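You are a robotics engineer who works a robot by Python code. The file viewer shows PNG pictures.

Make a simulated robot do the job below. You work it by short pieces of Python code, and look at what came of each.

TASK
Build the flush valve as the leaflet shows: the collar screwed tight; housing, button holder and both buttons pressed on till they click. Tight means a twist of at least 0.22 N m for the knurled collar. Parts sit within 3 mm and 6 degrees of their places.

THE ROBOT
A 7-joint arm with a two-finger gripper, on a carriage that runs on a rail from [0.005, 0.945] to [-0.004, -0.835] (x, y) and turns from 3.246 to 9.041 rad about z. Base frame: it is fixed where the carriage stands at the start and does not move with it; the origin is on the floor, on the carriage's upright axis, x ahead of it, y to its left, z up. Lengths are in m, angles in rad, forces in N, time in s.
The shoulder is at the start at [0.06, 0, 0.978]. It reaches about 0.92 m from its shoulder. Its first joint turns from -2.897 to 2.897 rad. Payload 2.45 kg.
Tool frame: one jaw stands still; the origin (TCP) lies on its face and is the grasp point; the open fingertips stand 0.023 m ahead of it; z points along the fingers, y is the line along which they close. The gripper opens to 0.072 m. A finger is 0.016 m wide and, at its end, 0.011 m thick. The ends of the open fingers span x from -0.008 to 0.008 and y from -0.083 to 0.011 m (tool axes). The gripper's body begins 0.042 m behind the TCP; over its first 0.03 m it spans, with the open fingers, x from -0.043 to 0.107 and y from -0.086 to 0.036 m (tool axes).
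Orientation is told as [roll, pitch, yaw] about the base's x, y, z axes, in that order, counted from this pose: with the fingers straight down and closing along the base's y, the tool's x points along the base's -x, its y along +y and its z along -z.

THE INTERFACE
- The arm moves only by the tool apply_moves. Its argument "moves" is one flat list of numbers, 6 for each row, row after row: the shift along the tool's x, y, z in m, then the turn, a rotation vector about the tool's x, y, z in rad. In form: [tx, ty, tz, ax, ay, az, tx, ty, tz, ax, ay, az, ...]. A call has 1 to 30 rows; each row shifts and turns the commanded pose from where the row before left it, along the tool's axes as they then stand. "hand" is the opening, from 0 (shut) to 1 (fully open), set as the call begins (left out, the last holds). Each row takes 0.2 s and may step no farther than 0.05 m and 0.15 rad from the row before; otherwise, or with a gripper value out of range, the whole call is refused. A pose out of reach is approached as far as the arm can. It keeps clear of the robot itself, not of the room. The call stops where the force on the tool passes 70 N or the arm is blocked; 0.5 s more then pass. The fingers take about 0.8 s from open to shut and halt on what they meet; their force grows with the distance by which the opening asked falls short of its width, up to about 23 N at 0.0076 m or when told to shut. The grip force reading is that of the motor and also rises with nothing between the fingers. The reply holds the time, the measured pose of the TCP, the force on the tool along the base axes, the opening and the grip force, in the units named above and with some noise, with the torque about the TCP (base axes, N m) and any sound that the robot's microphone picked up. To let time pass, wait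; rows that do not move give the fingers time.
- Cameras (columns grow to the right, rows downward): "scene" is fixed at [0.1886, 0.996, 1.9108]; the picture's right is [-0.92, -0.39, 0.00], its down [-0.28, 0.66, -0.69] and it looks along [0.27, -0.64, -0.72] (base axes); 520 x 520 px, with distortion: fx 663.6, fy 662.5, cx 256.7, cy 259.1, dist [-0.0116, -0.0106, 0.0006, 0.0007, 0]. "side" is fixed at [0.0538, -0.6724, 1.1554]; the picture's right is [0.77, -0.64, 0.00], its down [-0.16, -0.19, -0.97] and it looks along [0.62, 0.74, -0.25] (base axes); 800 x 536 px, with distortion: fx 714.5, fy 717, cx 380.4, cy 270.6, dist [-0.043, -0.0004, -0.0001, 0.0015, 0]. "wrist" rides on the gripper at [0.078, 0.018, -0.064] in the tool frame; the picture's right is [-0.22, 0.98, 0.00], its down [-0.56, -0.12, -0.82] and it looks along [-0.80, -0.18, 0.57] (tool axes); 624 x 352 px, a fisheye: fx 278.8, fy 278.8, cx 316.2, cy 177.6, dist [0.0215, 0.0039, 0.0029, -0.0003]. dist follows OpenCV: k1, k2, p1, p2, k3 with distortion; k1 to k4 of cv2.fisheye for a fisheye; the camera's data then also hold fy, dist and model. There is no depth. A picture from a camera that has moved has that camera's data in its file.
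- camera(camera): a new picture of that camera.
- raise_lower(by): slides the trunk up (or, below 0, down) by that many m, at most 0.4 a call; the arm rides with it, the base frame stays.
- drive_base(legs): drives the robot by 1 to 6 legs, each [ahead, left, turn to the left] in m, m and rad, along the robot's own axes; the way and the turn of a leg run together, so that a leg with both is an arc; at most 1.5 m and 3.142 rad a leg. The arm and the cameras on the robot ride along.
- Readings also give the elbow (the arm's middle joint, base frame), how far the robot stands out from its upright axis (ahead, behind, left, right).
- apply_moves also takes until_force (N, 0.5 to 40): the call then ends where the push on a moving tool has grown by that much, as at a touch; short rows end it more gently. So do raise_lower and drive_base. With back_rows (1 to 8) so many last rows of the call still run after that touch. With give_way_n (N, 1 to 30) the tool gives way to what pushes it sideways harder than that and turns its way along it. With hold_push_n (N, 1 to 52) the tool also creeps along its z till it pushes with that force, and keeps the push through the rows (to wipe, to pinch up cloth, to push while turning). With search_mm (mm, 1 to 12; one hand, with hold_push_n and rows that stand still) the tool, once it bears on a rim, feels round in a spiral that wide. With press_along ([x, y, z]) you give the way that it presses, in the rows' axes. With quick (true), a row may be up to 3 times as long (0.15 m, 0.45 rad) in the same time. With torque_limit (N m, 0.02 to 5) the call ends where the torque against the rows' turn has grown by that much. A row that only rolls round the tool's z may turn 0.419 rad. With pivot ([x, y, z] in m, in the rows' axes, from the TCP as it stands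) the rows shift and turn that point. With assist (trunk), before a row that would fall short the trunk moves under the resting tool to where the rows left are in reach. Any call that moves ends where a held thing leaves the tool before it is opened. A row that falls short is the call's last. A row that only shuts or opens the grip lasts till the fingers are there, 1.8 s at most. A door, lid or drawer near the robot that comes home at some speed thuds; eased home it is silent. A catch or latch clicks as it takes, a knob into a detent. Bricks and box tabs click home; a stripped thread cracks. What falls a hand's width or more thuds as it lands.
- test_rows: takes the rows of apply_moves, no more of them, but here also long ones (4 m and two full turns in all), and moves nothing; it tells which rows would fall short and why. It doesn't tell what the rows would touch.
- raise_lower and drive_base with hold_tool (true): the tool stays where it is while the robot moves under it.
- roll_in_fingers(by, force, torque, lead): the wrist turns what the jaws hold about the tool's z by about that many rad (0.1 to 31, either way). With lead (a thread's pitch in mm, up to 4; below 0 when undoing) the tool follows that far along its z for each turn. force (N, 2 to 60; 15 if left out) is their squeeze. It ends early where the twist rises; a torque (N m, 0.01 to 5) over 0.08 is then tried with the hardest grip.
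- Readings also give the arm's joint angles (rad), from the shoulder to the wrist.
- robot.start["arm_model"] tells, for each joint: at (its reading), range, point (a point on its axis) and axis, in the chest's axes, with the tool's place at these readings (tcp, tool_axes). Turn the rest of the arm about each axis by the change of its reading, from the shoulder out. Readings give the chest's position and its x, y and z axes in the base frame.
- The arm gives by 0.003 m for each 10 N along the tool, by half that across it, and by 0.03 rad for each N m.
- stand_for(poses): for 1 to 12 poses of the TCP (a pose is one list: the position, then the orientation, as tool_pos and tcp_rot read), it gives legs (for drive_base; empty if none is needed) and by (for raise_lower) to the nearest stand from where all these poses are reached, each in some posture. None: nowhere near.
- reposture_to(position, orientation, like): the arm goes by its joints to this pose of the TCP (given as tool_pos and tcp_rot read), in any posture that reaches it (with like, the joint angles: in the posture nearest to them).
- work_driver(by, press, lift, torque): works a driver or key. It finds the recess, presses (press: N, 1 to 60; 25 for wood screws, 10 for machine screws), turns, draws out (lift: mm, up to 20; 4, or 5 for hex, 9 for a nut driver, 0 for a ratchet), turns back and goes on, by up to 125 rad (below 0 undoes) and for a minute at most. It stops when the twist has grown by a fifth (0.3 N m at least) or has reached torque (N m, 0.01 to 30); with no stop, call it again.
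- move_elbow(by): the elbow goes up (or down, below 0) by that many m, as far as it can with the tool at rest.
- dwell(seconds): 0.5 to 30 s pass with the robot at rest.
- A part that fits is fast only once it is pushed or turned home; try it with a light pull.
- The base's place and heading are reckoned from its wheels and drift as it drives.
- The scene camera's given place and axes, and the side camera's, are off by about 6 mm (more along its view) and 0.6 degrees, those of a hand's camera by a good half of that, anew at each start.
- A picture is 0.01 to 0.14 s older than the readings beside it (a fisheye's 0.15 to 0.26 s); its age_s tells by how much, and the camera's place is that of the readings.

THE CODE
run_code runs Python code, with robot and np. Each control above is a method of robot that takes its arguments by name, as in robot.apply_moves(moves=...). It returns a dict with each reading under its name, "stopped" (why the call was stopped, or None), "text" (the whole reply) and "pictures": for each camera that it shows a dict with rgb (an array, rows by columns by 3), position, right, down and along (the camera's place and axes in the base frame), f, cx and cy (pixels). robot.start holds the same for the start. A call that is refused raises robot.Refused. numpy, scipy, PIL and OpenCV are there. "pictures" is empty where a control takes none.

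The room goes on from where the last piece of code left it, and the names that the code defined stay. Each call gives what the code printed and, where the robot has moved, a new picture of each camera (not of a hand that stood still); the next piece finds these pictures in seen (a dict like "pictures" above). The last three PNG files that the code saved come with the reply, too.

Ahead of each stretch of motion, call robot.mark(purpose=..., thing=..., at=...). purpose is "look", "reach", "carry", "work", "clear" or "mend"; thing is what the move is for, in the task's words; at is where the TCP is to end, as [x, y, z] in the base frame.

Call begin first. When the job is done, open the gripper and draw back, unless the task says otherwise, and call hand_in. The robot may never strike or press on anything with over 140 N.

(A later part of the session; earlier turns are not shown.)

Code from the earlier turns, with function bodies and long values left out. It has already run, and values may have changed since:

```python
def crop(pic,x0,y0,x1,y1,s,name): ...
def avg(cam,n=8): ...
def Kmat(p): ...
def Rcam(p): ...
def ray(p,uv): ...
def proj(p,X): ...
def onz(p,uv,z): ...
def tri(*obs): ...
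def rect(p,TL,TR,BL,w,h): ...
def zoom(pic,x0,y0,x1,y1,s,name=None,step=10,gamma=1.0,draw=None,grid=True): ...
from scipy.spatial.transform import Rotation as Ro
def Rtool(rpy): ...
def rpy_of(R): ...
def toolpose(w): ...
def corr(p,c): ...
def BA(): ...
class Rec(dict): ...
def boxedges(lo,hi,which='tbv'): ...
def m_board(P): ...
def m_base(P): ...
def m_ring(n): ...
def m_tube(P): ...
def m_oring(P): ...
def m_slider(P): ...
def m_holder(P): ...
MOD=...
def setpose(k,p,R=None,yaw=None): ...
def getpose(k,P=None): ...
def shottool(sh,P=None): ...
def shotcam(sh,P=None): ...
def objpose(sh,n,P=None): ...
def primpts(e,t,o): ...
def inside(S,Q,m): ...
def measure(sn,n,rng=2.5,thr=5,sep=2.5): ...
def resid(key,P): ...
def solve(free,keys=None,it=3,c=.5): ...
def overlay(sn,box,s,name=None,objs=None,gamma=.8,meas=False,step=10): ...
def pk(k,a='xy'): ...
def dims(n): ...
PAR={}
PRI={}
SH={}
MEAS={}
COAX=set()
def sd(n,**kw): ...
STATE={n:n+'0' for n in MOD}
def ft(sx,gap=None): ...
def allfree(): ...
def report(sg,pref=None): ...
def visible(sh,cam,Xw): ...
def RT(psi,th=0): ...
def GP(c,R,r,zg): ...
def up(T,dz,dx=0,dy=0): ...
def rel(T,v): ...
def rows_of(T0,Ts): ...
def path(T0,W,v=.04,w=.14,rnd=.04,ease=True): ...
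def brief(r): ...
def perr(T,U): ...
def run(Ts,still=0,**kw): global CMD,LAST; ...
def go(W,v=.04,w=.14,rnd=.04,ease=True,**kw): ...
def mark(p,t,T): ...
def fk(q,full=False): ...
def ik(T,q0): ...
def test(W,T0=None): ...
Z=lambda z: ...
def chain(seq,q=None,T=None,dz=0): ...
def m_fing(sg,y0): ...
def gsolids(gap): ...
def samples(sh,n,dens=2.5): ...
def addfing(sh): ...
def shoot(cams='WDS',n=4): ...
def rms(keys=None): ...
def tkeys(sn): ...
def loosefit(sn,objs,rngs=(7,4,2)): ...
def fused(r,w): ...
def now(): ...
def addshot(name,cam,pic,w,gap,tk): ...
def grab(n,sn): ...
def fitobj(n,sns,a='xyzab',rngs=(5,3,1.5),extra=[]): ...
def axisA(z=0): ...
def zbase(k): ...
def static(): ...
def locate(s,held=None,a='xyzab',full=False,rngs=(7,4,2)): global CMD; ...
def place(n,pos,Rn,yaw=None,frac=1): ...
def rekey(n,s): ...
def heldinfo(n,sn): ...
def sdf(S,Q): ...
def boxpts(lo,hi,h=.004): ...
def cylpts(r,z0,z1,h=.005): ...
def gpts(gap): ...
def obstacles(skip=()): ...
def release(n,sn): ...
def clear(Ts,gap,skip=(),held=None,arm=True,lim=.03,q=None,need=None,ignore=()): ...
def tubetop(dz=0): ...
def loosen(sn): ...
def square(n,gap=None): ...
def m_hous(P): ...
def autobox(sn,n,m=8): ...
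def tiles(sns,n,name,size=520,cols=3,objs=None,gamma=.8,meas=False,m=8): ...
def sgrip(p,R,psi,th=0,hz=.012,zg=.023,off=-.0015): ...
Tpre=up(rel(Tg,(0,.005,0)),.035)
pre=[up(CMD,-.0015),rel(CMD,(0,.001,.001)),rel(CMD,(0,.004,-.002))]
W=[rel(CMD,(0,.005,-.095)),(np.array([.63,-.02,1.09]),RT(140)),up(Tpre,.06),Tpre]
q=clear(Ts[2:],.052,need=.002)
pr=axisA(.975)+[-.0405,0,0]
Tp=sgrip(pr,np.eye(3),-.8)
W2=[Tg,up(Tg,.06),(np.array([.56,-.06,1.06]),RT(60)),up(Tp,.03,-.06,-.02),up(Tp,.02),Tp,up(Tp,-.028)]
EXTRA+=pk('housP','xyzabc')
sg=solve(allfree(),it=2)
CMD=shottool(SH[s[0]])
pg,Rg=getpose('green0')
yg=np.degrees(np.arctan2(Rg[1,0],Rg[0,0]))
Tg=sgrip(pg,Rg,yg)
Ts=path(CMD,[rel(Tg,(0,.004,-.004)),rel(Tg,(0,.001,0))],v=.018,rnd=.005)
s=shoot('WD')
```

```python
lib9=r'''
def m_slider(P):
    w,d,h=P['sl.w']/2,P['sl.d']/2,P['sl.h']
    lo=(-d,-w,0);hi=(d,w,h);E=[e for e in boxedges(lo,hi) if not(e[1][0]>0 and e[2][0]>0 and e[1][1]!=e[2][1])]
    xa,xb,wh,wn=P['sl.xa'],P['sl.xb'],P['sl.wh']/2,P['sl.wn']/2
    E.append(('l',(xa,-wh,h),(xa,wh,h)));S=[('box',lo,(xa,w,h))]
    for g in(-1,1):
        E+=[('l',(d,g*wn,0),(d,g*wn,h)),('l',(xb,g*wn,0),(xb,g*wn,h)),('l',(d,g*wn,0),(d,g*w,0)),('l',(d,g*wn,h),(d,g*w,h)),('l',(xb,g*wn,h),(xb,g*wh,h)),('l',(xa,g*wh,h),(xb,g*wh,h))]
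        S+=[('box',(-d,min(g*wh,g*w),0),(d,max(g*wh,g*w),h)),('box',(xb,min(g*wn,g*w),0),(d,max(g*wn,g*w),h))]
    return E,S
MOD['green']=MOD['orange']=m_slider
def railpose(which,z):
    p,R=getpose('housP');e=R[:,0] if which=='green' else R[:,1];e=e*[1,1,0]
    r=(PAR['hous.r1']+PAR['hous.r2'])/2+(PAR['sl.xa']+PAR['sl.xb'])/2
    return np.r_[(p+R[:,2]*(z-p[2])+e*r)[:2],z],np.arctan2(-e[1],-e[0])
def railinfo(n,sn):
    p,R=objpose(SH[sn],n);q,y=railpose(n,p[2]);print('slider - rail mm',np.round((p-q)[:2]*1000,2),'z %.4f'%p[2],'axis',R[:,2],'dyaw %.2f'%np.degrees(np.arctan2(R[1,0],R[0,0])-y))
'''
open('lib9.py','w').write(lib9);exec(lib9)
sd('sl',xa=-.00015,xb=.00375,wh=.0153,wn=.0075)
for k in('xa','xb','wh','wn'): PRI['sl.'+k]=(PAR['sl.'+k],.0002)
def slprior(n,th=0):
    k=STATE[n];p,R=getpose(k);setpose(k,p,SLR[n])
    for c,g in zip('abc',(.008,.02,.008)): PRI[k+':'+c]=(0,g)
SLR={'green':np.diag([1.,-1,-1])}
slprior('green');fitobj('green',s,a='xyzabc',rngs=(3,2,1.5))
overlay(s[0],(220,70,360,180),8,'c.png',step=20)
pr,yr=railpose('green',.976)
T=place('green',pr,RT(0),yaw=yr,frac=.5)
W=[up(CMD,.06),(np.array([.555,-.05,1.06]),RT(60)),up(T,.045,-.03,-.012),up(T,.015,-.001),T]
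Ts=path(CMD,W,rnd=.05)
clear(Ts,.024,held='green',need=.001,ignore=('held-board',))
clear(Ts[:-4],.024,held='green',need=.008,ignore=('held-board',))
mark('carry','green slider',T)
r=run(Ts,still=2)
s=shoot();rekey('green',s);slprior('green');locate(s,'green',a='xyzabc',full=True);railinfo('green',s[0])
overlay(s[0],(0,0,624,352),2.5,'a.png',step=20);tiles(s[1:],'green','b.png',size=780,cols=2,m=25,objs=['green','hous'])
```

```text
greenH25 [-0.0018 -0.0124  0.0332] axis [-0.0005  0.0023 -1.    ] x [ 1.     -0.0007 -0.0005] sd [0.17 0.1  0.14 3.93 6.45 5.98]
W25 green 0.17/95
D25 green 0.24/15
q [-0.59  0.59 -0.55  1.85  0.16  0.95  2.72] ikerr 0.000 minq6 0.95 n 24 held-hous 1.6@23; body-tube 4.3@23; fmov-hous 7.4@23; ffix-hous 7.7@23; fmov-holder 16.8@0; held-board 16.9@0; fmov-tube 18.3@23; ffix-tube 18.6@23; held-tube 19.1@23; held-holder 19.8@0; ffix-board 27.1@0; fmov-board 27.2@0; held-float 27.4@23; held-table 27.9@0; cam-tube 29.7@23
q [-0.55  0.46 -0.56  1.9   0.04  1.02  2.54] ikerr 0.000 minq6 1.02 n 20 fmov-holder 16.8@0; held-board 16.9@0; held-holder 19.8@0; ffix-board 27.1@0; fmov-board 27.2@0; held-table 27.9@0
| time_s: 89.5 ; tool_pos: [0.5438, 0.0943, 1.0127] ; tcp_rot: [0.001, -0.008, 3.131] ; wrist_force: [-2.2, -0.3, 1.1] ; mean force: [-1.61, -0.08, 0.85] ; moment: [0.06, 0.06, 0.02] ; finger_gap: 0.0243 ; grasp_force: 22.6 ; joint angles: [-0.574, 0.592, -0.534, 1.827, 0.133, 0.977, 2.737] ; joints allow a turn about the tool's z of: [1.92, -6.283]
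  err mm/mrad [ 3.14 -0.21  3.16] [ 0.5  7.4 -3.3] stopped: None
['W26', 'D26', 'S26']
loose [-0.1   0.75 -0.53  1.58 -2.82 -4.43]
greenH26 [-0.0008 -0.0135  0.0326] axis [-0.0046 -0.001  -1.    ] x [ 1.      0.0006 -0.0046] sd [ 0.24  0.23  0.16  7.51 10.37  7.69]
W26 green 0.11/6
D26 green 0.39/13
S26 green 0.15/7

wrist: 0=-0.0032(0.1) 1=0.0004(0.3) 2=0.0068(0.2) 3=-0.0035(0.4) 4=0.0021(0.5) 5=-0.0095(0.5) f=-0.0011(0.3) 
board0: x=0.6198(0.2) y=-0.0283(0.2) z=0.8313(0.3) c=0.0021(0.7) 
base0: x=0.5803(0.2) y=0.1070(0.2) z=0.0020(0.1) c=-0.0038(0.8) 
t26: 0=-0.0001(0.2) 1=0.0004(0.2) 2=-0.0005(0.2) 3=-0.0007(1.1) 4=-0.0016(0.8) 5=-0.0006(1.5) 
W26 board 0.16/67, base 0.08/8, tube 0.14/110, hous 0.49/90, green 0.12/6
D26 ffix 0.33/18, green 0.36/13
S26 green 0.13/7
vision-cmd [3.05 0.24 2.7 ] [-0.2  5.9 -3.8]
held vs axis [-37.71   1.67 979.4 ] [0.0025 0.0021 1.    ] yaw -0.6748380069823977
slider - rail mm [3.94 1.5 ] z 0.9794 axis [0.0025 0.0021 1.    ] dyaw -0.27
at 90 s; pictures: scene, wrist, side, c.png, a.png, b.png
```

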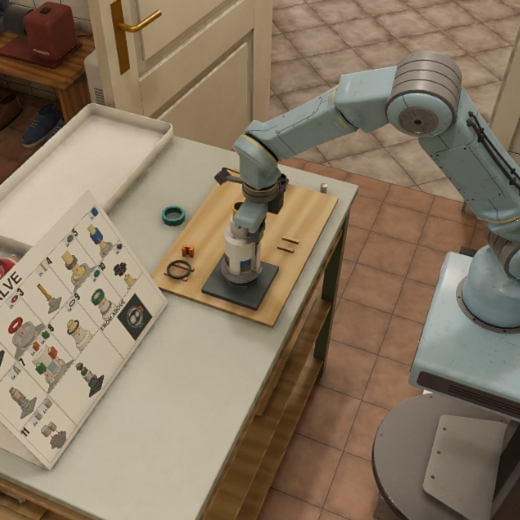

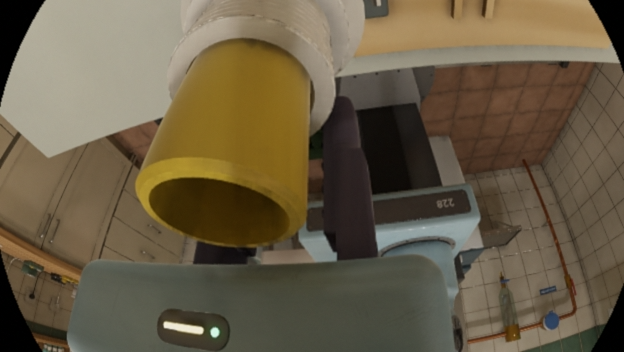

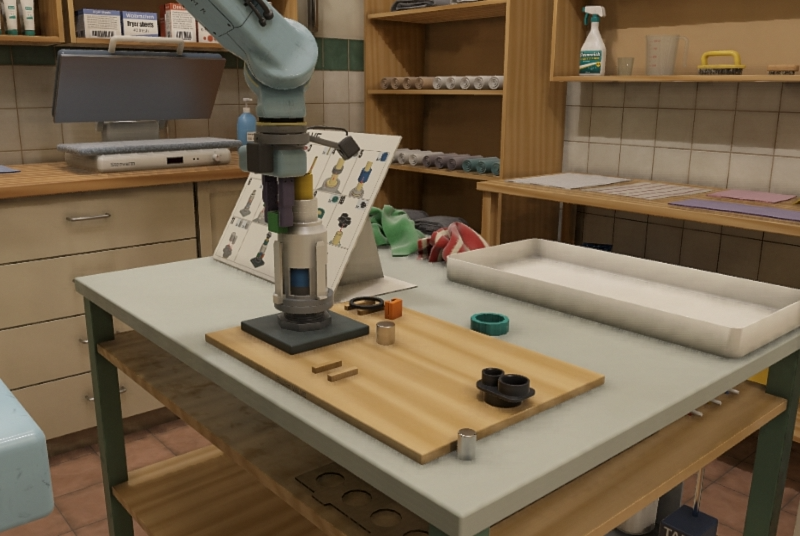

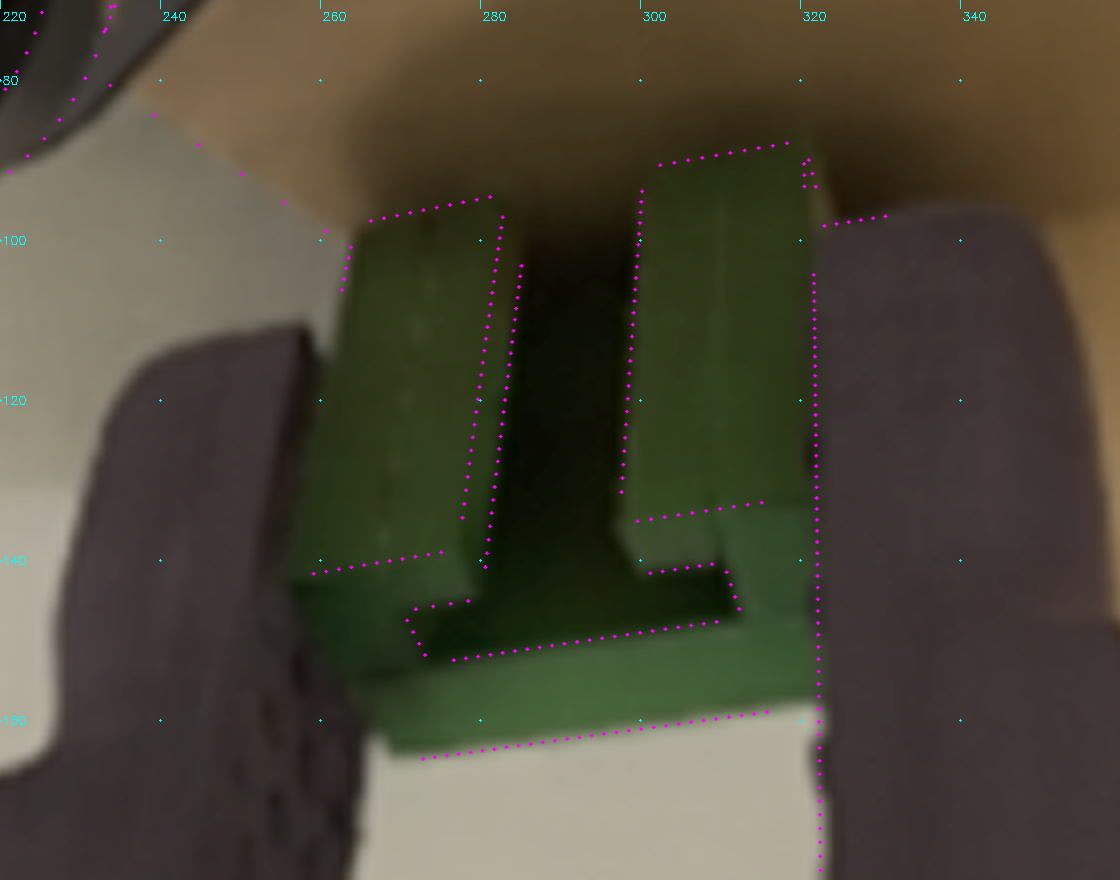

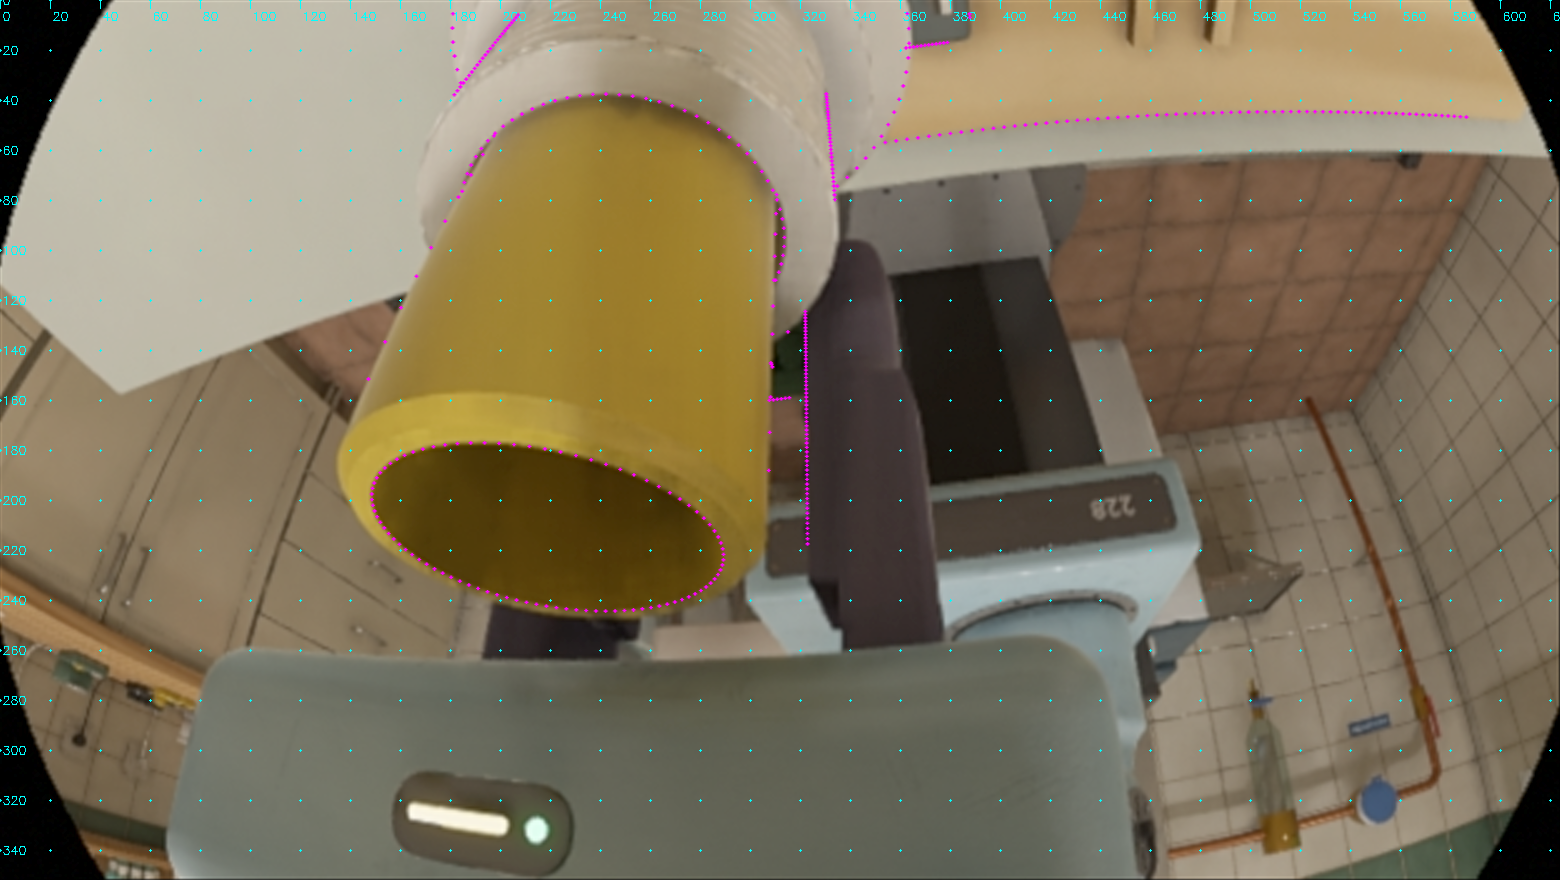

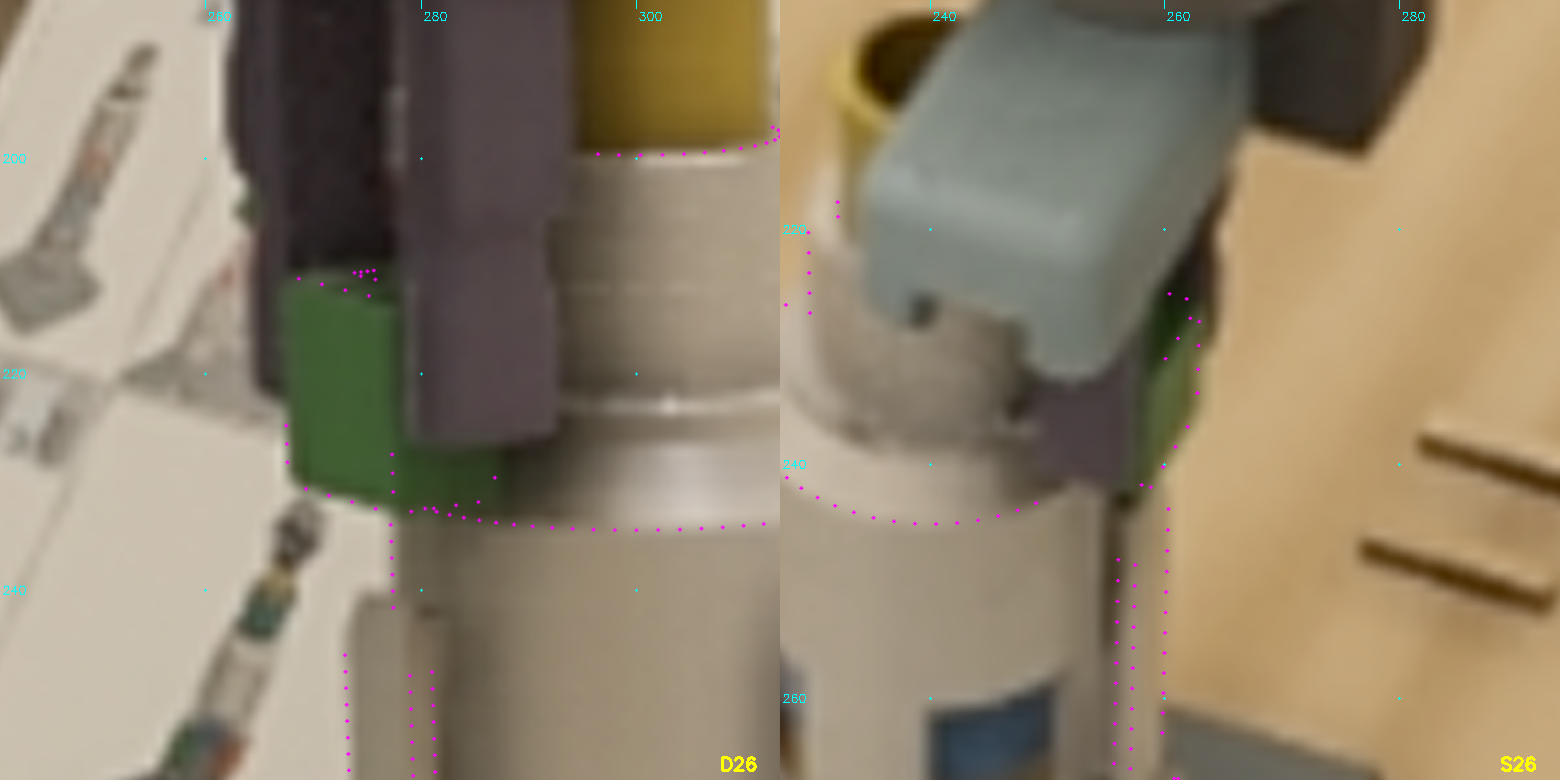

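```python
def fixheld(n,k,s):
    for sn in s: SH[sn]['objs'][n]=k;MEAS.pop((sn,n),None)
    STATE[n]=k
fixheld('green','greenH25',s);railinfo('green',s[0])
print('rail tip z',[ (z,proj(shotcam(s[1]),axisA(z)+[-.0402,0,0])) for z in(.967,.969,.971)])
pr,yr=railpose('green',.972)
T=place('green',pr,RT(0),yaw=yr)
r=run([up(T,.005),T],still=2)
s=shoot('WD');locate(s);railinfo('green',s[0])
tiles(s[1:],'green','b.png',size=900,cols=1,m=18,objs=['green','hous'])
```

```text
slider - rail mm [2.99 0.38] z 0.9787 axis [0.0051 0.0001 1.    ] dyaw -0.15
rail tip z [(0.967, array([276.5566, 240.5601])), (0.969, array([276.5069, 239.0604])), (0.971, array([276.4571, 237.5592]))]
| time_s: 90.4 ; tool_pos: [0.541, 0.0932, 1.0045] ; tcp_rot: [-0.002, 0.0, 3.132] ; wrist_force: [0.0, 0.6, -0.7] ; mean force: [0.2, 0.32, -0.23] ; moment: [0.0, -0.02, 0.0] ; finger_gap: 0.0243 ; grasp_force: 22.8 ; joint angles: [-0.571, 0.593, -0.529, 1.854, 0.157, 0.937, 2.733] ; joints allow a turn about the tool's z of: [1.92, -6.283]
  err mm/mrad [ 0.03 -1.59 -0.71] [ 3.8 -0.5 -0.7] stopped: None
['W27', 'D27']
loose [ 0.23  0.4  -0.17  1.85 -1.52 -2.9 ]

t27: 0=0.0002(0.0) 1=0.0003(0.1) 2=-0.0001(0.0) 3=0.0011(0.9) 4=-0.0009(0.7) 5=-0.0007(1.4) 
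W27 board 0.22/66, base 0.11/10, tube 0.19/110, hous 0.37/95
D27 ffix 0.34/18
vision-cmd [ 0.28 -1.28 -0.85] [ 4.9 -1.4 -1.4]
slider - rail mm [ 0.34 -1.12] z 0.9712 axis [-0.0014 -0.0049  1.    ] dyaw -0.08
at 90 s; pictures: scene, wrist, side, b.png
```

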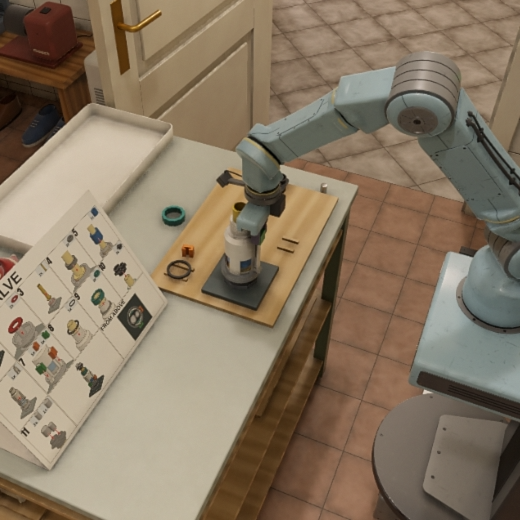

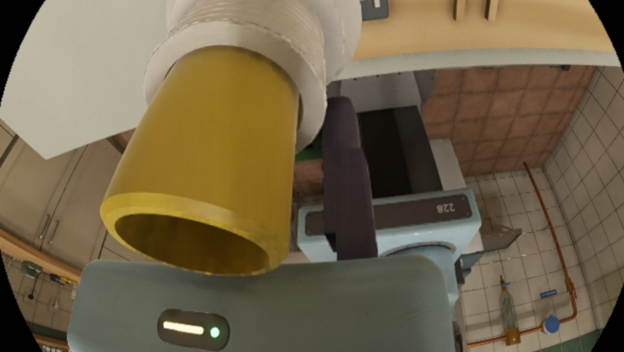

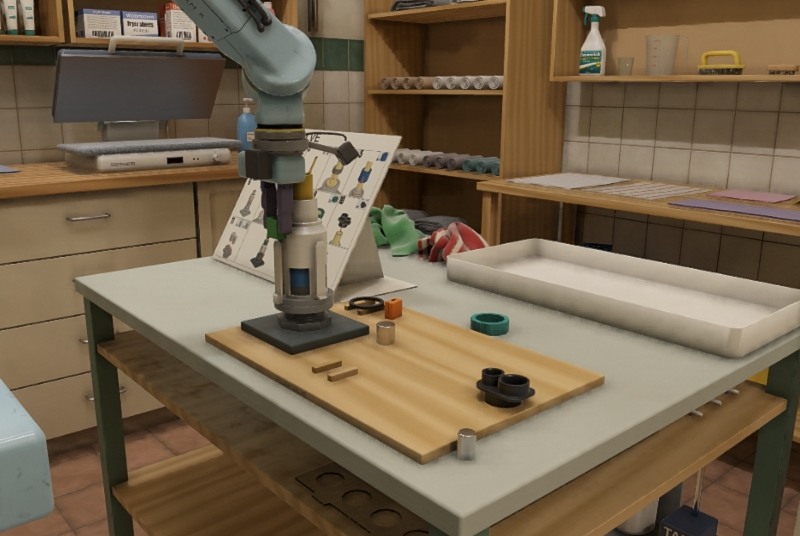

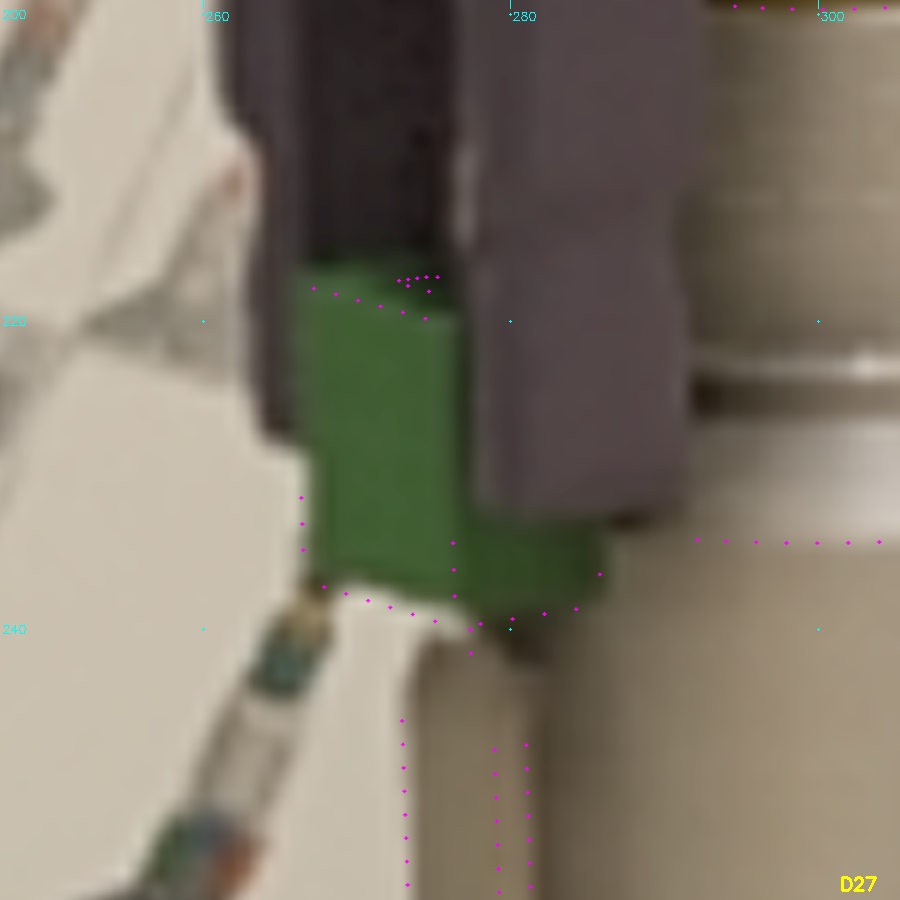

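```python
T1=up(place('green',railpose('green',.970)[0],RT(0),yaw=yr),0,-.0002,0);T2=up(T1,-.022)
clear([T2],.024,arm=False,lim=.012)
mark('carry','green slider',T2)
r=run([T1]+path(T1,[T2],v=.003,ease=False),until_force=6)
s=shoot('WD');locate(s);railinfo('green',s[0])
zoom(SH[s[1]]['pic'],230,130,380,320,6,'b.png',gamma=.8);
```

```text
q [-0.57  0.59 -0.53  1.85  0.16  0.94  2.73] ikerr 0.000 minq6 9.00 n 1 fmov-hous 1.0@0; ffix-hous 1.3@0; cam-tube 1.7@0; body-hous 3.8@0; body-tube 4.5@0; wrist-tube 9.7@0; fmov-float 11.7@0
| time_s: 92.6 ; tool_pos: [0.5393, 0.0938, 0.9822] ; tcp_rot: [0.0, -0.008, 3.131] ; wrist_force: [0.8, -0.4, -0.4] ; moment: [-0.02, -0.02, -0.03] ; finger_gap: 0.0243 ; grasp_force: 23.1 ; joint angles: [-0.562, 0.63, -0.513, 1.871, 0.199, 0.887, 2.728] ; joints allow a turn about the tool's z of: [1.92, -6.283]
  err mm/mrad [-1.22 -0.76  0.77] [ 0.9  6.7 -1.4] stopped: None
['W28', 'D28']
loose [ 0.22  0.26  1.06 -0.8  -1.18  1.41]

t28: 0=0.0002(0.0) 1=0.0003(0.1) 2=0.0010(0.1) 3=-0.0014(0.8) 4=-0.0013(0.7) 5=0.0008(1.4) 
W28 board 0.10/60, base 0.16/10, tube 0.83/17, hous 0.56/131
D28 ffix 0.49/18
vision-cmd [-1.06 -0.44  1.75] [-0.6  5.4 -0.7]
slider - rail mm [-1.43 -0.48] z 0.9498 axis [0.0054 0.0006 1.    ] dyaw -0.04
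at 93 s; pictures: scene, wrist, side, b.png
```

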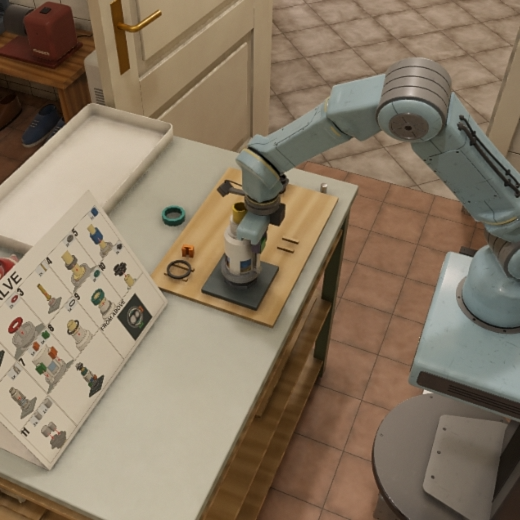

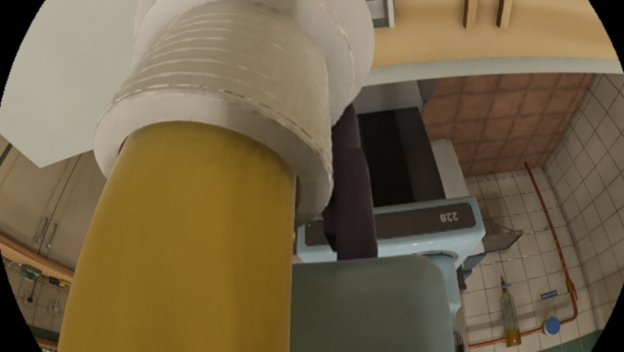

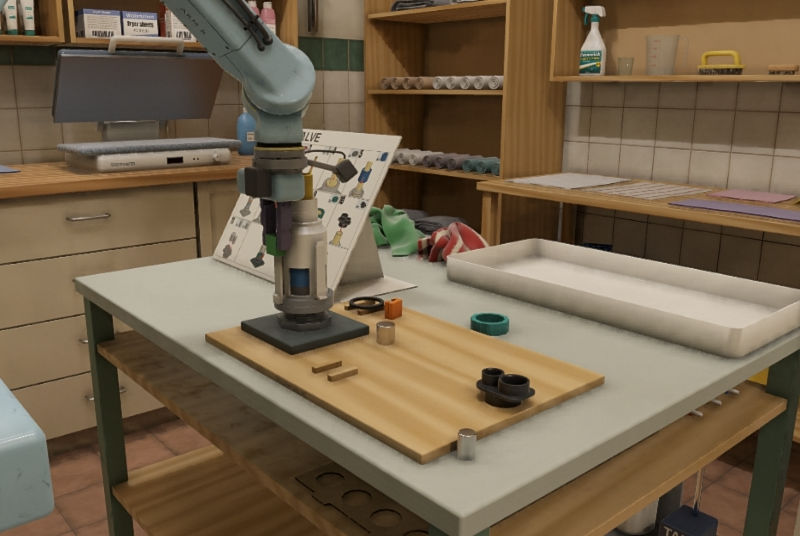

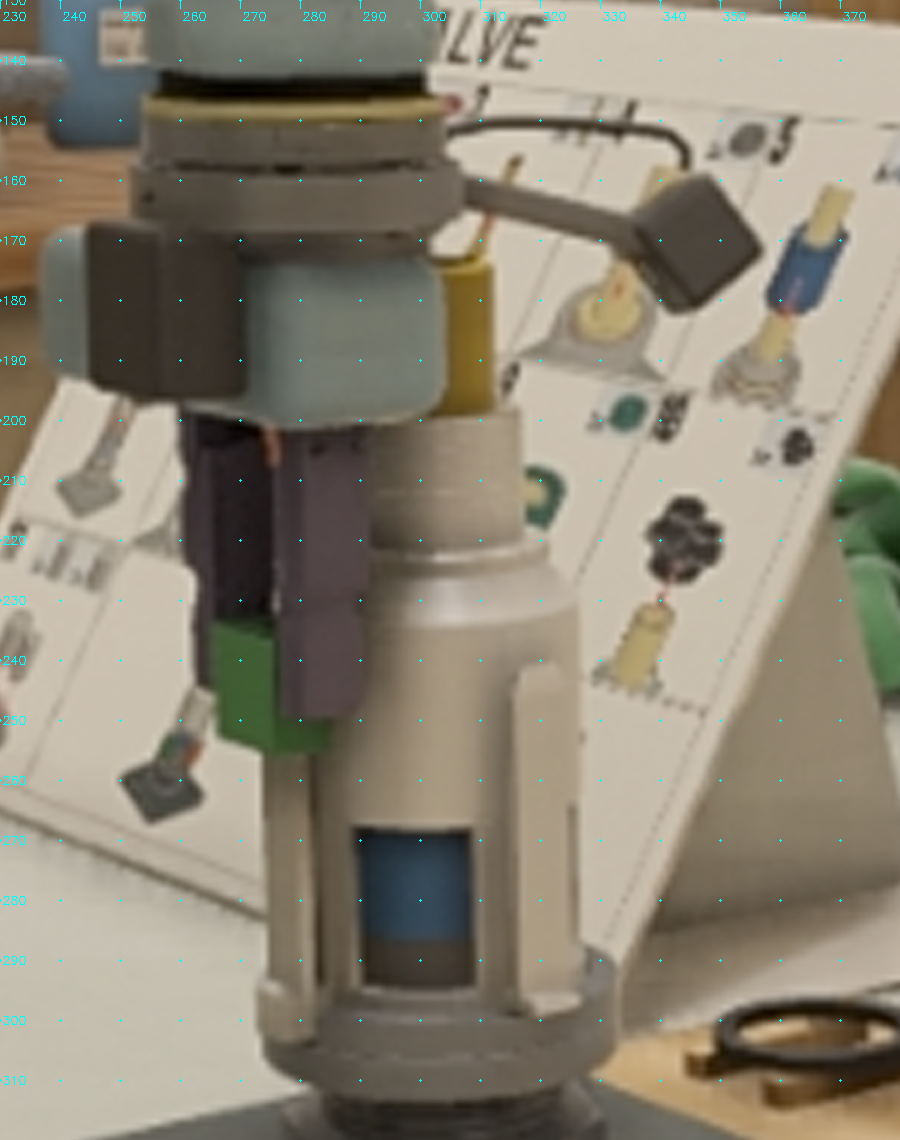

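```python
mark('clear','green slider',rel(CMD,(-.002,.003,0)))
r=run([CMD,rel(CMD,(0,.001,0)),rel(CMD,(-.002,.003,-.001))],hand=.038/.072)
pr,yr=railpose('green',.8819+.012);setpose('greenP',pr-axisA(PAR['board0:z']),yaw=yr);COAX.add('greenP');STATE['green']='greenP'
s=shoot('WDS');locate(s)
overlay(s[1],(230,200,380,320),8,'b.png',objs=['green']);
```

```text
| time_s: 93.8 ; tool_pos: [0.5374, 0.0916, 0.9839] ; tcp_rot: [0.0, -0.008, 3.131] ; wrist_force: [0.7, -0.2, -0.7] ; moment: [-0.01, -0.02, 0.0] ; finger_gap: 0.038 ; grasp_force: 0.1 ; joint angles: [-0.559, 0.625, -0.515, 1.878, 0.199, 0.883, 2.723] ; joints allow a turn about the tool's z of: [1.92, -6.283]
  err mm/mrad [-0.2   0.25 -0.66] [ 1.9  1.3 -0.9] stopped: None
['W29', 'D29', 'S29']
loose [ -0.73   0.44  -3.12 -18.63  -6.53  10.51]

t29: 0=0.0009(0.2) 1=0.0010(0.1) 2=-0.0013(0.2) 3=0.0014(1.5) 4=-0.0013(0.9) 5=0.0007(1.6) 
W29 board 0.32/62, base 2.36/10, tube 0.46/9, hous 0.47/69
D29 ffix 0.53/13
vision-cmd [ 0.7   1.22 -1.98] [ 3.3 -0.  -0.2]
at 94 s; pictures: scene, wrist, side, b.png
```

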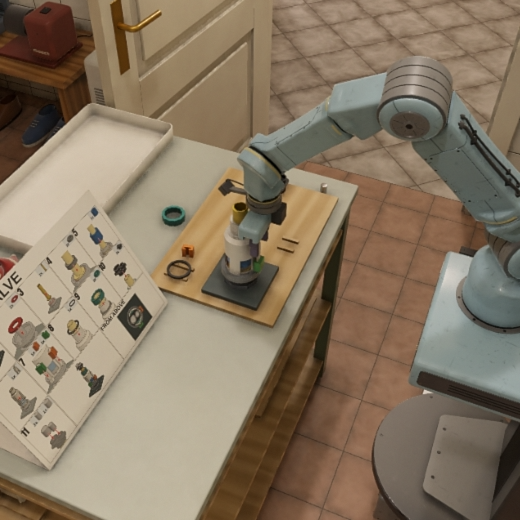

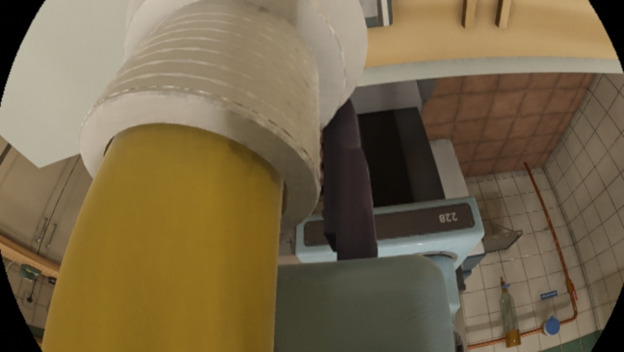

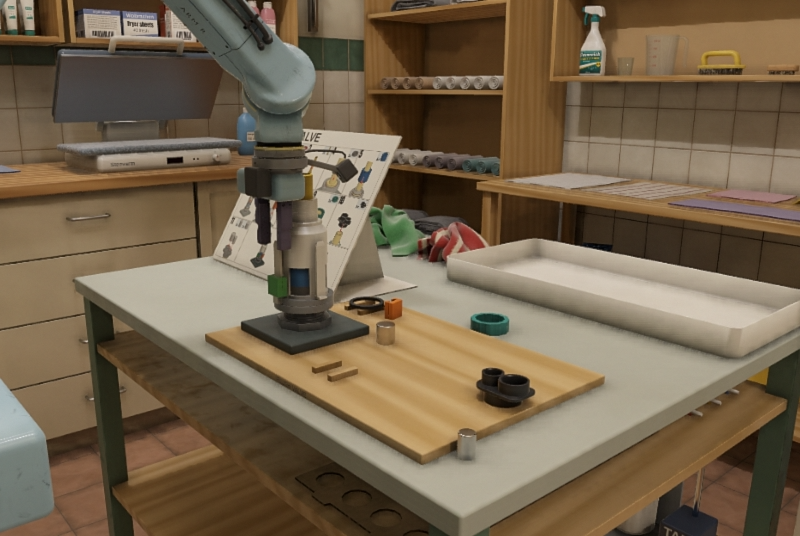

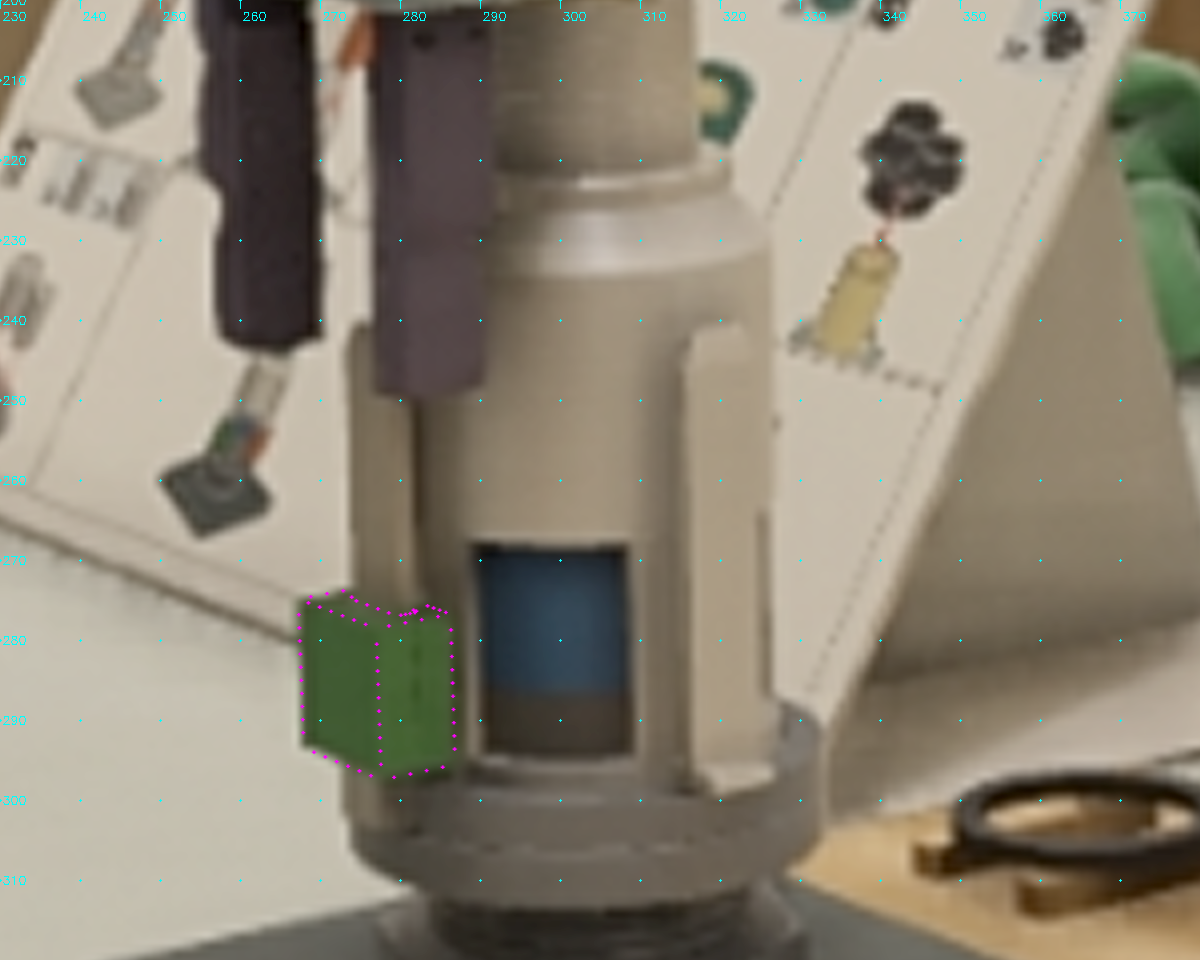

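```python
for k in [k for k in MEAS if k[0][1:] in('28','29')]: MEAS.pop(k)
CMD=now()
po,Ro_=getpose('orange0');yo=np.degrees(np.arctan2(Ro_[1,0],Ro_[0,0]));print(po,yo)
TH=-29
Tg=GP(po+Z(.0165)-Ro_[:,0]*.002,RT(yo+180,TH),PAR['sl.w']/2,.016);Tpre=up(rel(Tg,(0,.005,0)),.035)
W=[up(CMD,.11,-.008,-.003),(np.array([.56,.02,1.12]),RT(70,0)),(np.array([.62,-.02,1.08]),RT(180,-5)),(np.array([.69,.04,.99]),RT(265,-22)),Tpre]
Ts=path(CMD,W,rnd=.04,w=.148)
q=clear(Ts,.038,lim=.04)
q=clear(path(Tpre,[Tg]),.038,q=q)
pr,yr=railpose('orange',.976);Rr_=Ro.from_euler('z',yr).as_matrix()
Tp=GP(pr+Z(.0165)-Rr_[:,0]*.002,RT(np.degrees(yr)+180,TH),PAR['sl.w']/2,.016)
q=clear(path(Tg,[up(Tg,.06),up(Tp,.03,.03,-.03),Tp]),.024,skip=['orange'],q=q)
q=clear(path(Tp,[up(Tp,-.08)],v=.01,ease=False),.024,skip=['orange'],q=q)
pO,_=getpose('oring0');print(pO,PAR['oring.R'],PAR['oring.r'])
for th in(-20,-25,-30):
    To=GP(pO+Z(.003),RT(270,th),.0272,.019)
    print(th);clear(path(Tp,[up(Tp,.03,.05,-.04),up(To,.08),To]),.066,skip=['orange','oring'],q=q,lim=.04)
test(W+[Tg,up(Tg,.06),up(Tp,.03,.03,-.03),Tp,up(Tp,-.08)])
```

```text
[0.7212 0.0803 0.8313] 101.9767404274604
q [ 0.35  1.22  0.74  1.09 -0.57  1.26 -2.01] ikerr 0.000 minq6 0.92 n 39 ffix-hous 6.9@0; body-tube 8.6@0; fmov-hous 9.5@0; ffix-orange 16.5@38; fmov-orange 17.9@38; cam-tube 19.3@0; body-hous 21.8@0; ffix-tube 24.2@0; fmov-tube 26.6@0; wrist-tube 27.4@0; ffix-float 29.8@0; fmov-float 31.0@0; cam-hous 36.6@0
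q [ 0.33  1.29  0.73  1.05 -0.57  1.23 -2.02] ikerr 0.000 minq6 1.23 n 3 ffix-orange -0.0@2; ffix-board 6.5@2; fmov-board 6.5@2; fmov-orange 11.2@1; ffix-table 17.6@2; fmov-table 17.6@2; ffix-oring 25.3@2; fmov-oring 25.8@2
q [ 0.63  0.77  0.85  1.8  -0.3   0.86 -1.69] ikerr 0.000 minq6 0.86 n 9 fmov-hous 9.3@8; ffix-hous 9.5@8; fmov-tube 20.2@8; ffix-tube 20.2@8; ffix-board 22.4@0; fmov-board 22.4@0; fmov-oring 28.3@0
q [ 0.58  0.91  0.77  1.84 -0.31  0.68 -1.66] ikerr 0.000 minq6 0.68 n 8 fmov-hous 2.1@1; ffix-hous 2.3@1; ffix-float 8.4@4; fmov-float 8.5@4; box-hous 12.4@7; fmov-ring 12.8@7; ffix-ring 13.1@7; fmov-base 15.1@7; ffix-base 15.1@7; body-hous 15.7@7; fmov-tube 20.1@7; ffix-tube 20.2@7; box-tube 23.0@7; ffix-green 24.0@7; fmov-seal 24.1@7; ffix-seal 24.2@7
[0.7154 0.1364 0.8392] 0.024271246101315844 0.003139997124908719
-20
q [ 0.2   1.15  0.6   1.28 -0.52  0.91 -1.55] ikerr 0.000 minq6 0.91 n 10 ffix-board 4.4@9; fmov-board 4.4@9; ffix-table 15.5@9; fmov-table 15.5@9; forearm-tube 16.8@9; ffix-hous 17.3@0; forearm-hous 24.3@9; cam-bigb 25.0@9; ffix-tube 27.0@0; ffix-base 30.2@9; wrist-hous 30.7@8; body-hous 31.0@4; cam-base 34.5@9; body-base 34.5@9; body-tube 35.8@4
-25
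q [ 0.25  1.18  0.65  1.29 -0.46  0.89 -1.61] ikerr 0.000 minq6 0.89 n 10 ffix-board 3.9@9; fmov-board 3.9@9; cam-bigb 14.4@9; ffix-table 15.0@9; fmov-table 15.0@9; ffix-hous 17.2@0; cam-base 26.8@9; ffix-tube 27.0@0; forearm-tube 28.9@9; ffix-base 29.7@9; forearm-hous 31.7@9; body-hous 32.5@4; wrist-hous 32.7@8; body-base 34.4@9; cam-board 34.5@9; body-tube 37.4@4
-30
q [ 0.3   1.21  0.7   1.29 -0.42  0.88 -1.67] ikerr 0.000 minq6 0.88 n 10 ffix-board 3.4@9; fmov-board 3.4@9; cam-bigb 3.8@9; ffix-table 14.5@9; fmov-table 14.5@9; ffix-hous 17.2@0; cam-base 19.8@9; cam-board 25.2@9; ffix-tube 27.0@0; ffix-base 29.2@9; body-hous 34.0@4; body-base 34.3@9; wrist-hous 35.8@8; cam-table 36.3@9; body-tube 39.1@4
every row is in reach
at 94 s; pictures: scene, wrist, side
```

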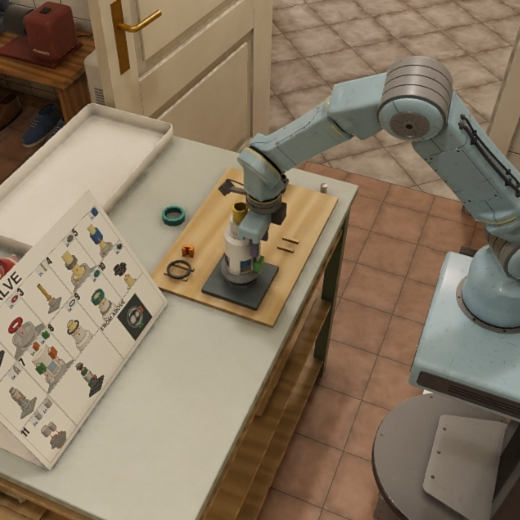

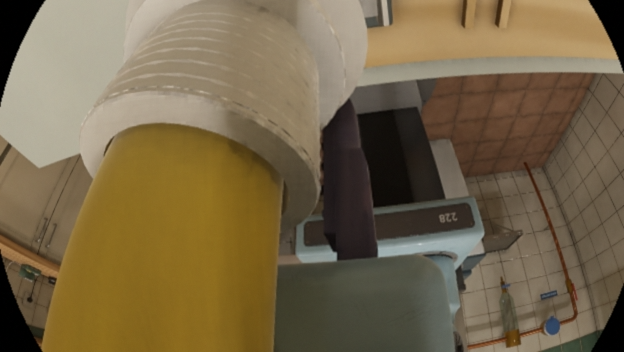

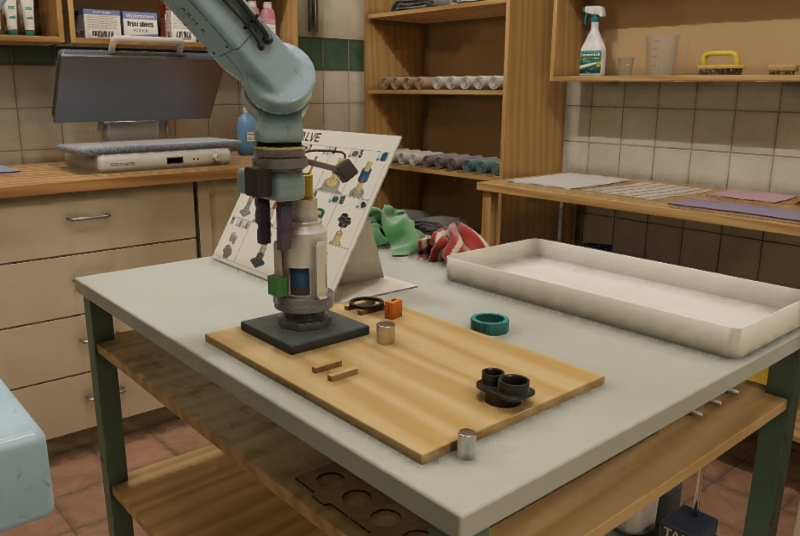

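```python
TH=-27
Tg=GP(po+Z(.0175)-Ro_[:,0]*.002,RT(yo+180,TH),PAR['sl.w']/2,.016);Tpre=up(rel(Tg,(0,.005,0)),.03)
W[-1]=Tpre
Ts=path(CMD,W,rnd=.04,w=.148)
clear(Ts,.038,need=.005)
mark('clear','green slider',Ts[4])
r=run(Ts[:12])
mark('reach','orange slider',Tg)
r=run(Ts[12:],still=2)
s=shoot();locate(s,full=True)
overlay(s[0],(0,0,624,352),2.5,'a.png',step=20);
```

```text
q [ 0.33  1.21  0.72  1.1  -0.58  1.24 -1.99] ikerr 0.000 minq6 0.92 n 39 ffix-hous 6.9@0; body-tube 8.6@0; fmov-hous 9.6@0; ffix-orange 12.9@38; fmov-orange 14.6@38; cam-tube 19.4@0; body-hous 21.9@0; ffix-tube 24.2@0; fmov-tube 26.6@0; wrist-tube 27.4@0; ffix-float 29.8@0
| time_s: 96.7 ; tool_pos: [0.561, 0.0216, 1.1183] ; tcp_rot: [0.003, 0.002, -1.909] ; wrist_force: [-0.2, 0.4, -0.8] ; moment: [-0.01, -0.02, -0.01] ; finger_gap: 0.038 ; grasp_force: 0.0 ; joint angles: [-0.278, 0.428, -0.323, 1.667, -0.197, 1.255, 1.471] ; joints allow a turn about the tool's z of: [3.316, -5.061]
  err mm/mrad [-0.6   0.32 -0.11] [ 0.6 -3.3  2.2] stopped: None
| time_s: 102.6 ; tool_pos: [0.7057, 0.0661, 0.8917] ; tcp_rot: [-0.007, -0.467, 1.785] ; wrist_force: [-0.4, 0.9, -0.5] ; mean force: [0.17, 0.0, -0.09] ; moment: [0.05, -0.01, 0.01] ; finger_gap: 0.038 ; grasp_force: 0.0 ; joint angles: [0.335, 1.211, 0.716, 1.108, -0.574, 1.23, -1.995] ; joints allow a turn about the tool's z of: [6.283, -1.222]
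  err mm/mrad [-0.35 -1.3  -0.6 ] [-1.7 -7.2  2. ] stopped: None
['W30', 'D30', 'S30']
loose [ 0.07 -1.48 -0.1   1.72 -0.28 -6.54]

wrist: 0=-0.0033(0.1) 1=0.0004(0.3) 2=0.0067(0.2) 3=-0.0036(0.4) 4=0.0022(0.5) 5=-0.0098(0.5) f=-0.0011(0.3) 
board0: x=0.6198(0.2) y=-0.0283(0.2) z=0.8314(0.3) c=0.0025(0.6) 
base0: x=0.5803(0.2) y=0.1070(0.2) z=0.0019(0.1) c=-0.0037(0.8) 
t30: 0=0.0001(0.2) 1=-0.0009(0.2) 2=-0.0002(0.2) 3=0.0012(0.8) 4=0.0004(0.6) 5=-0.0024(1.1) 
W30 board 0.33/50, base 0.29/267, hous 0.23/206, oring 0.38/86, green 1.38/11, orange 0.32/129
D30 ffix 0.50/13
vision-cmd [-0.22 -2.2  -0.76] [-0.5 -6.8 -0.4]
at 103 s; pictures: scene, wrist, side, a.png
```

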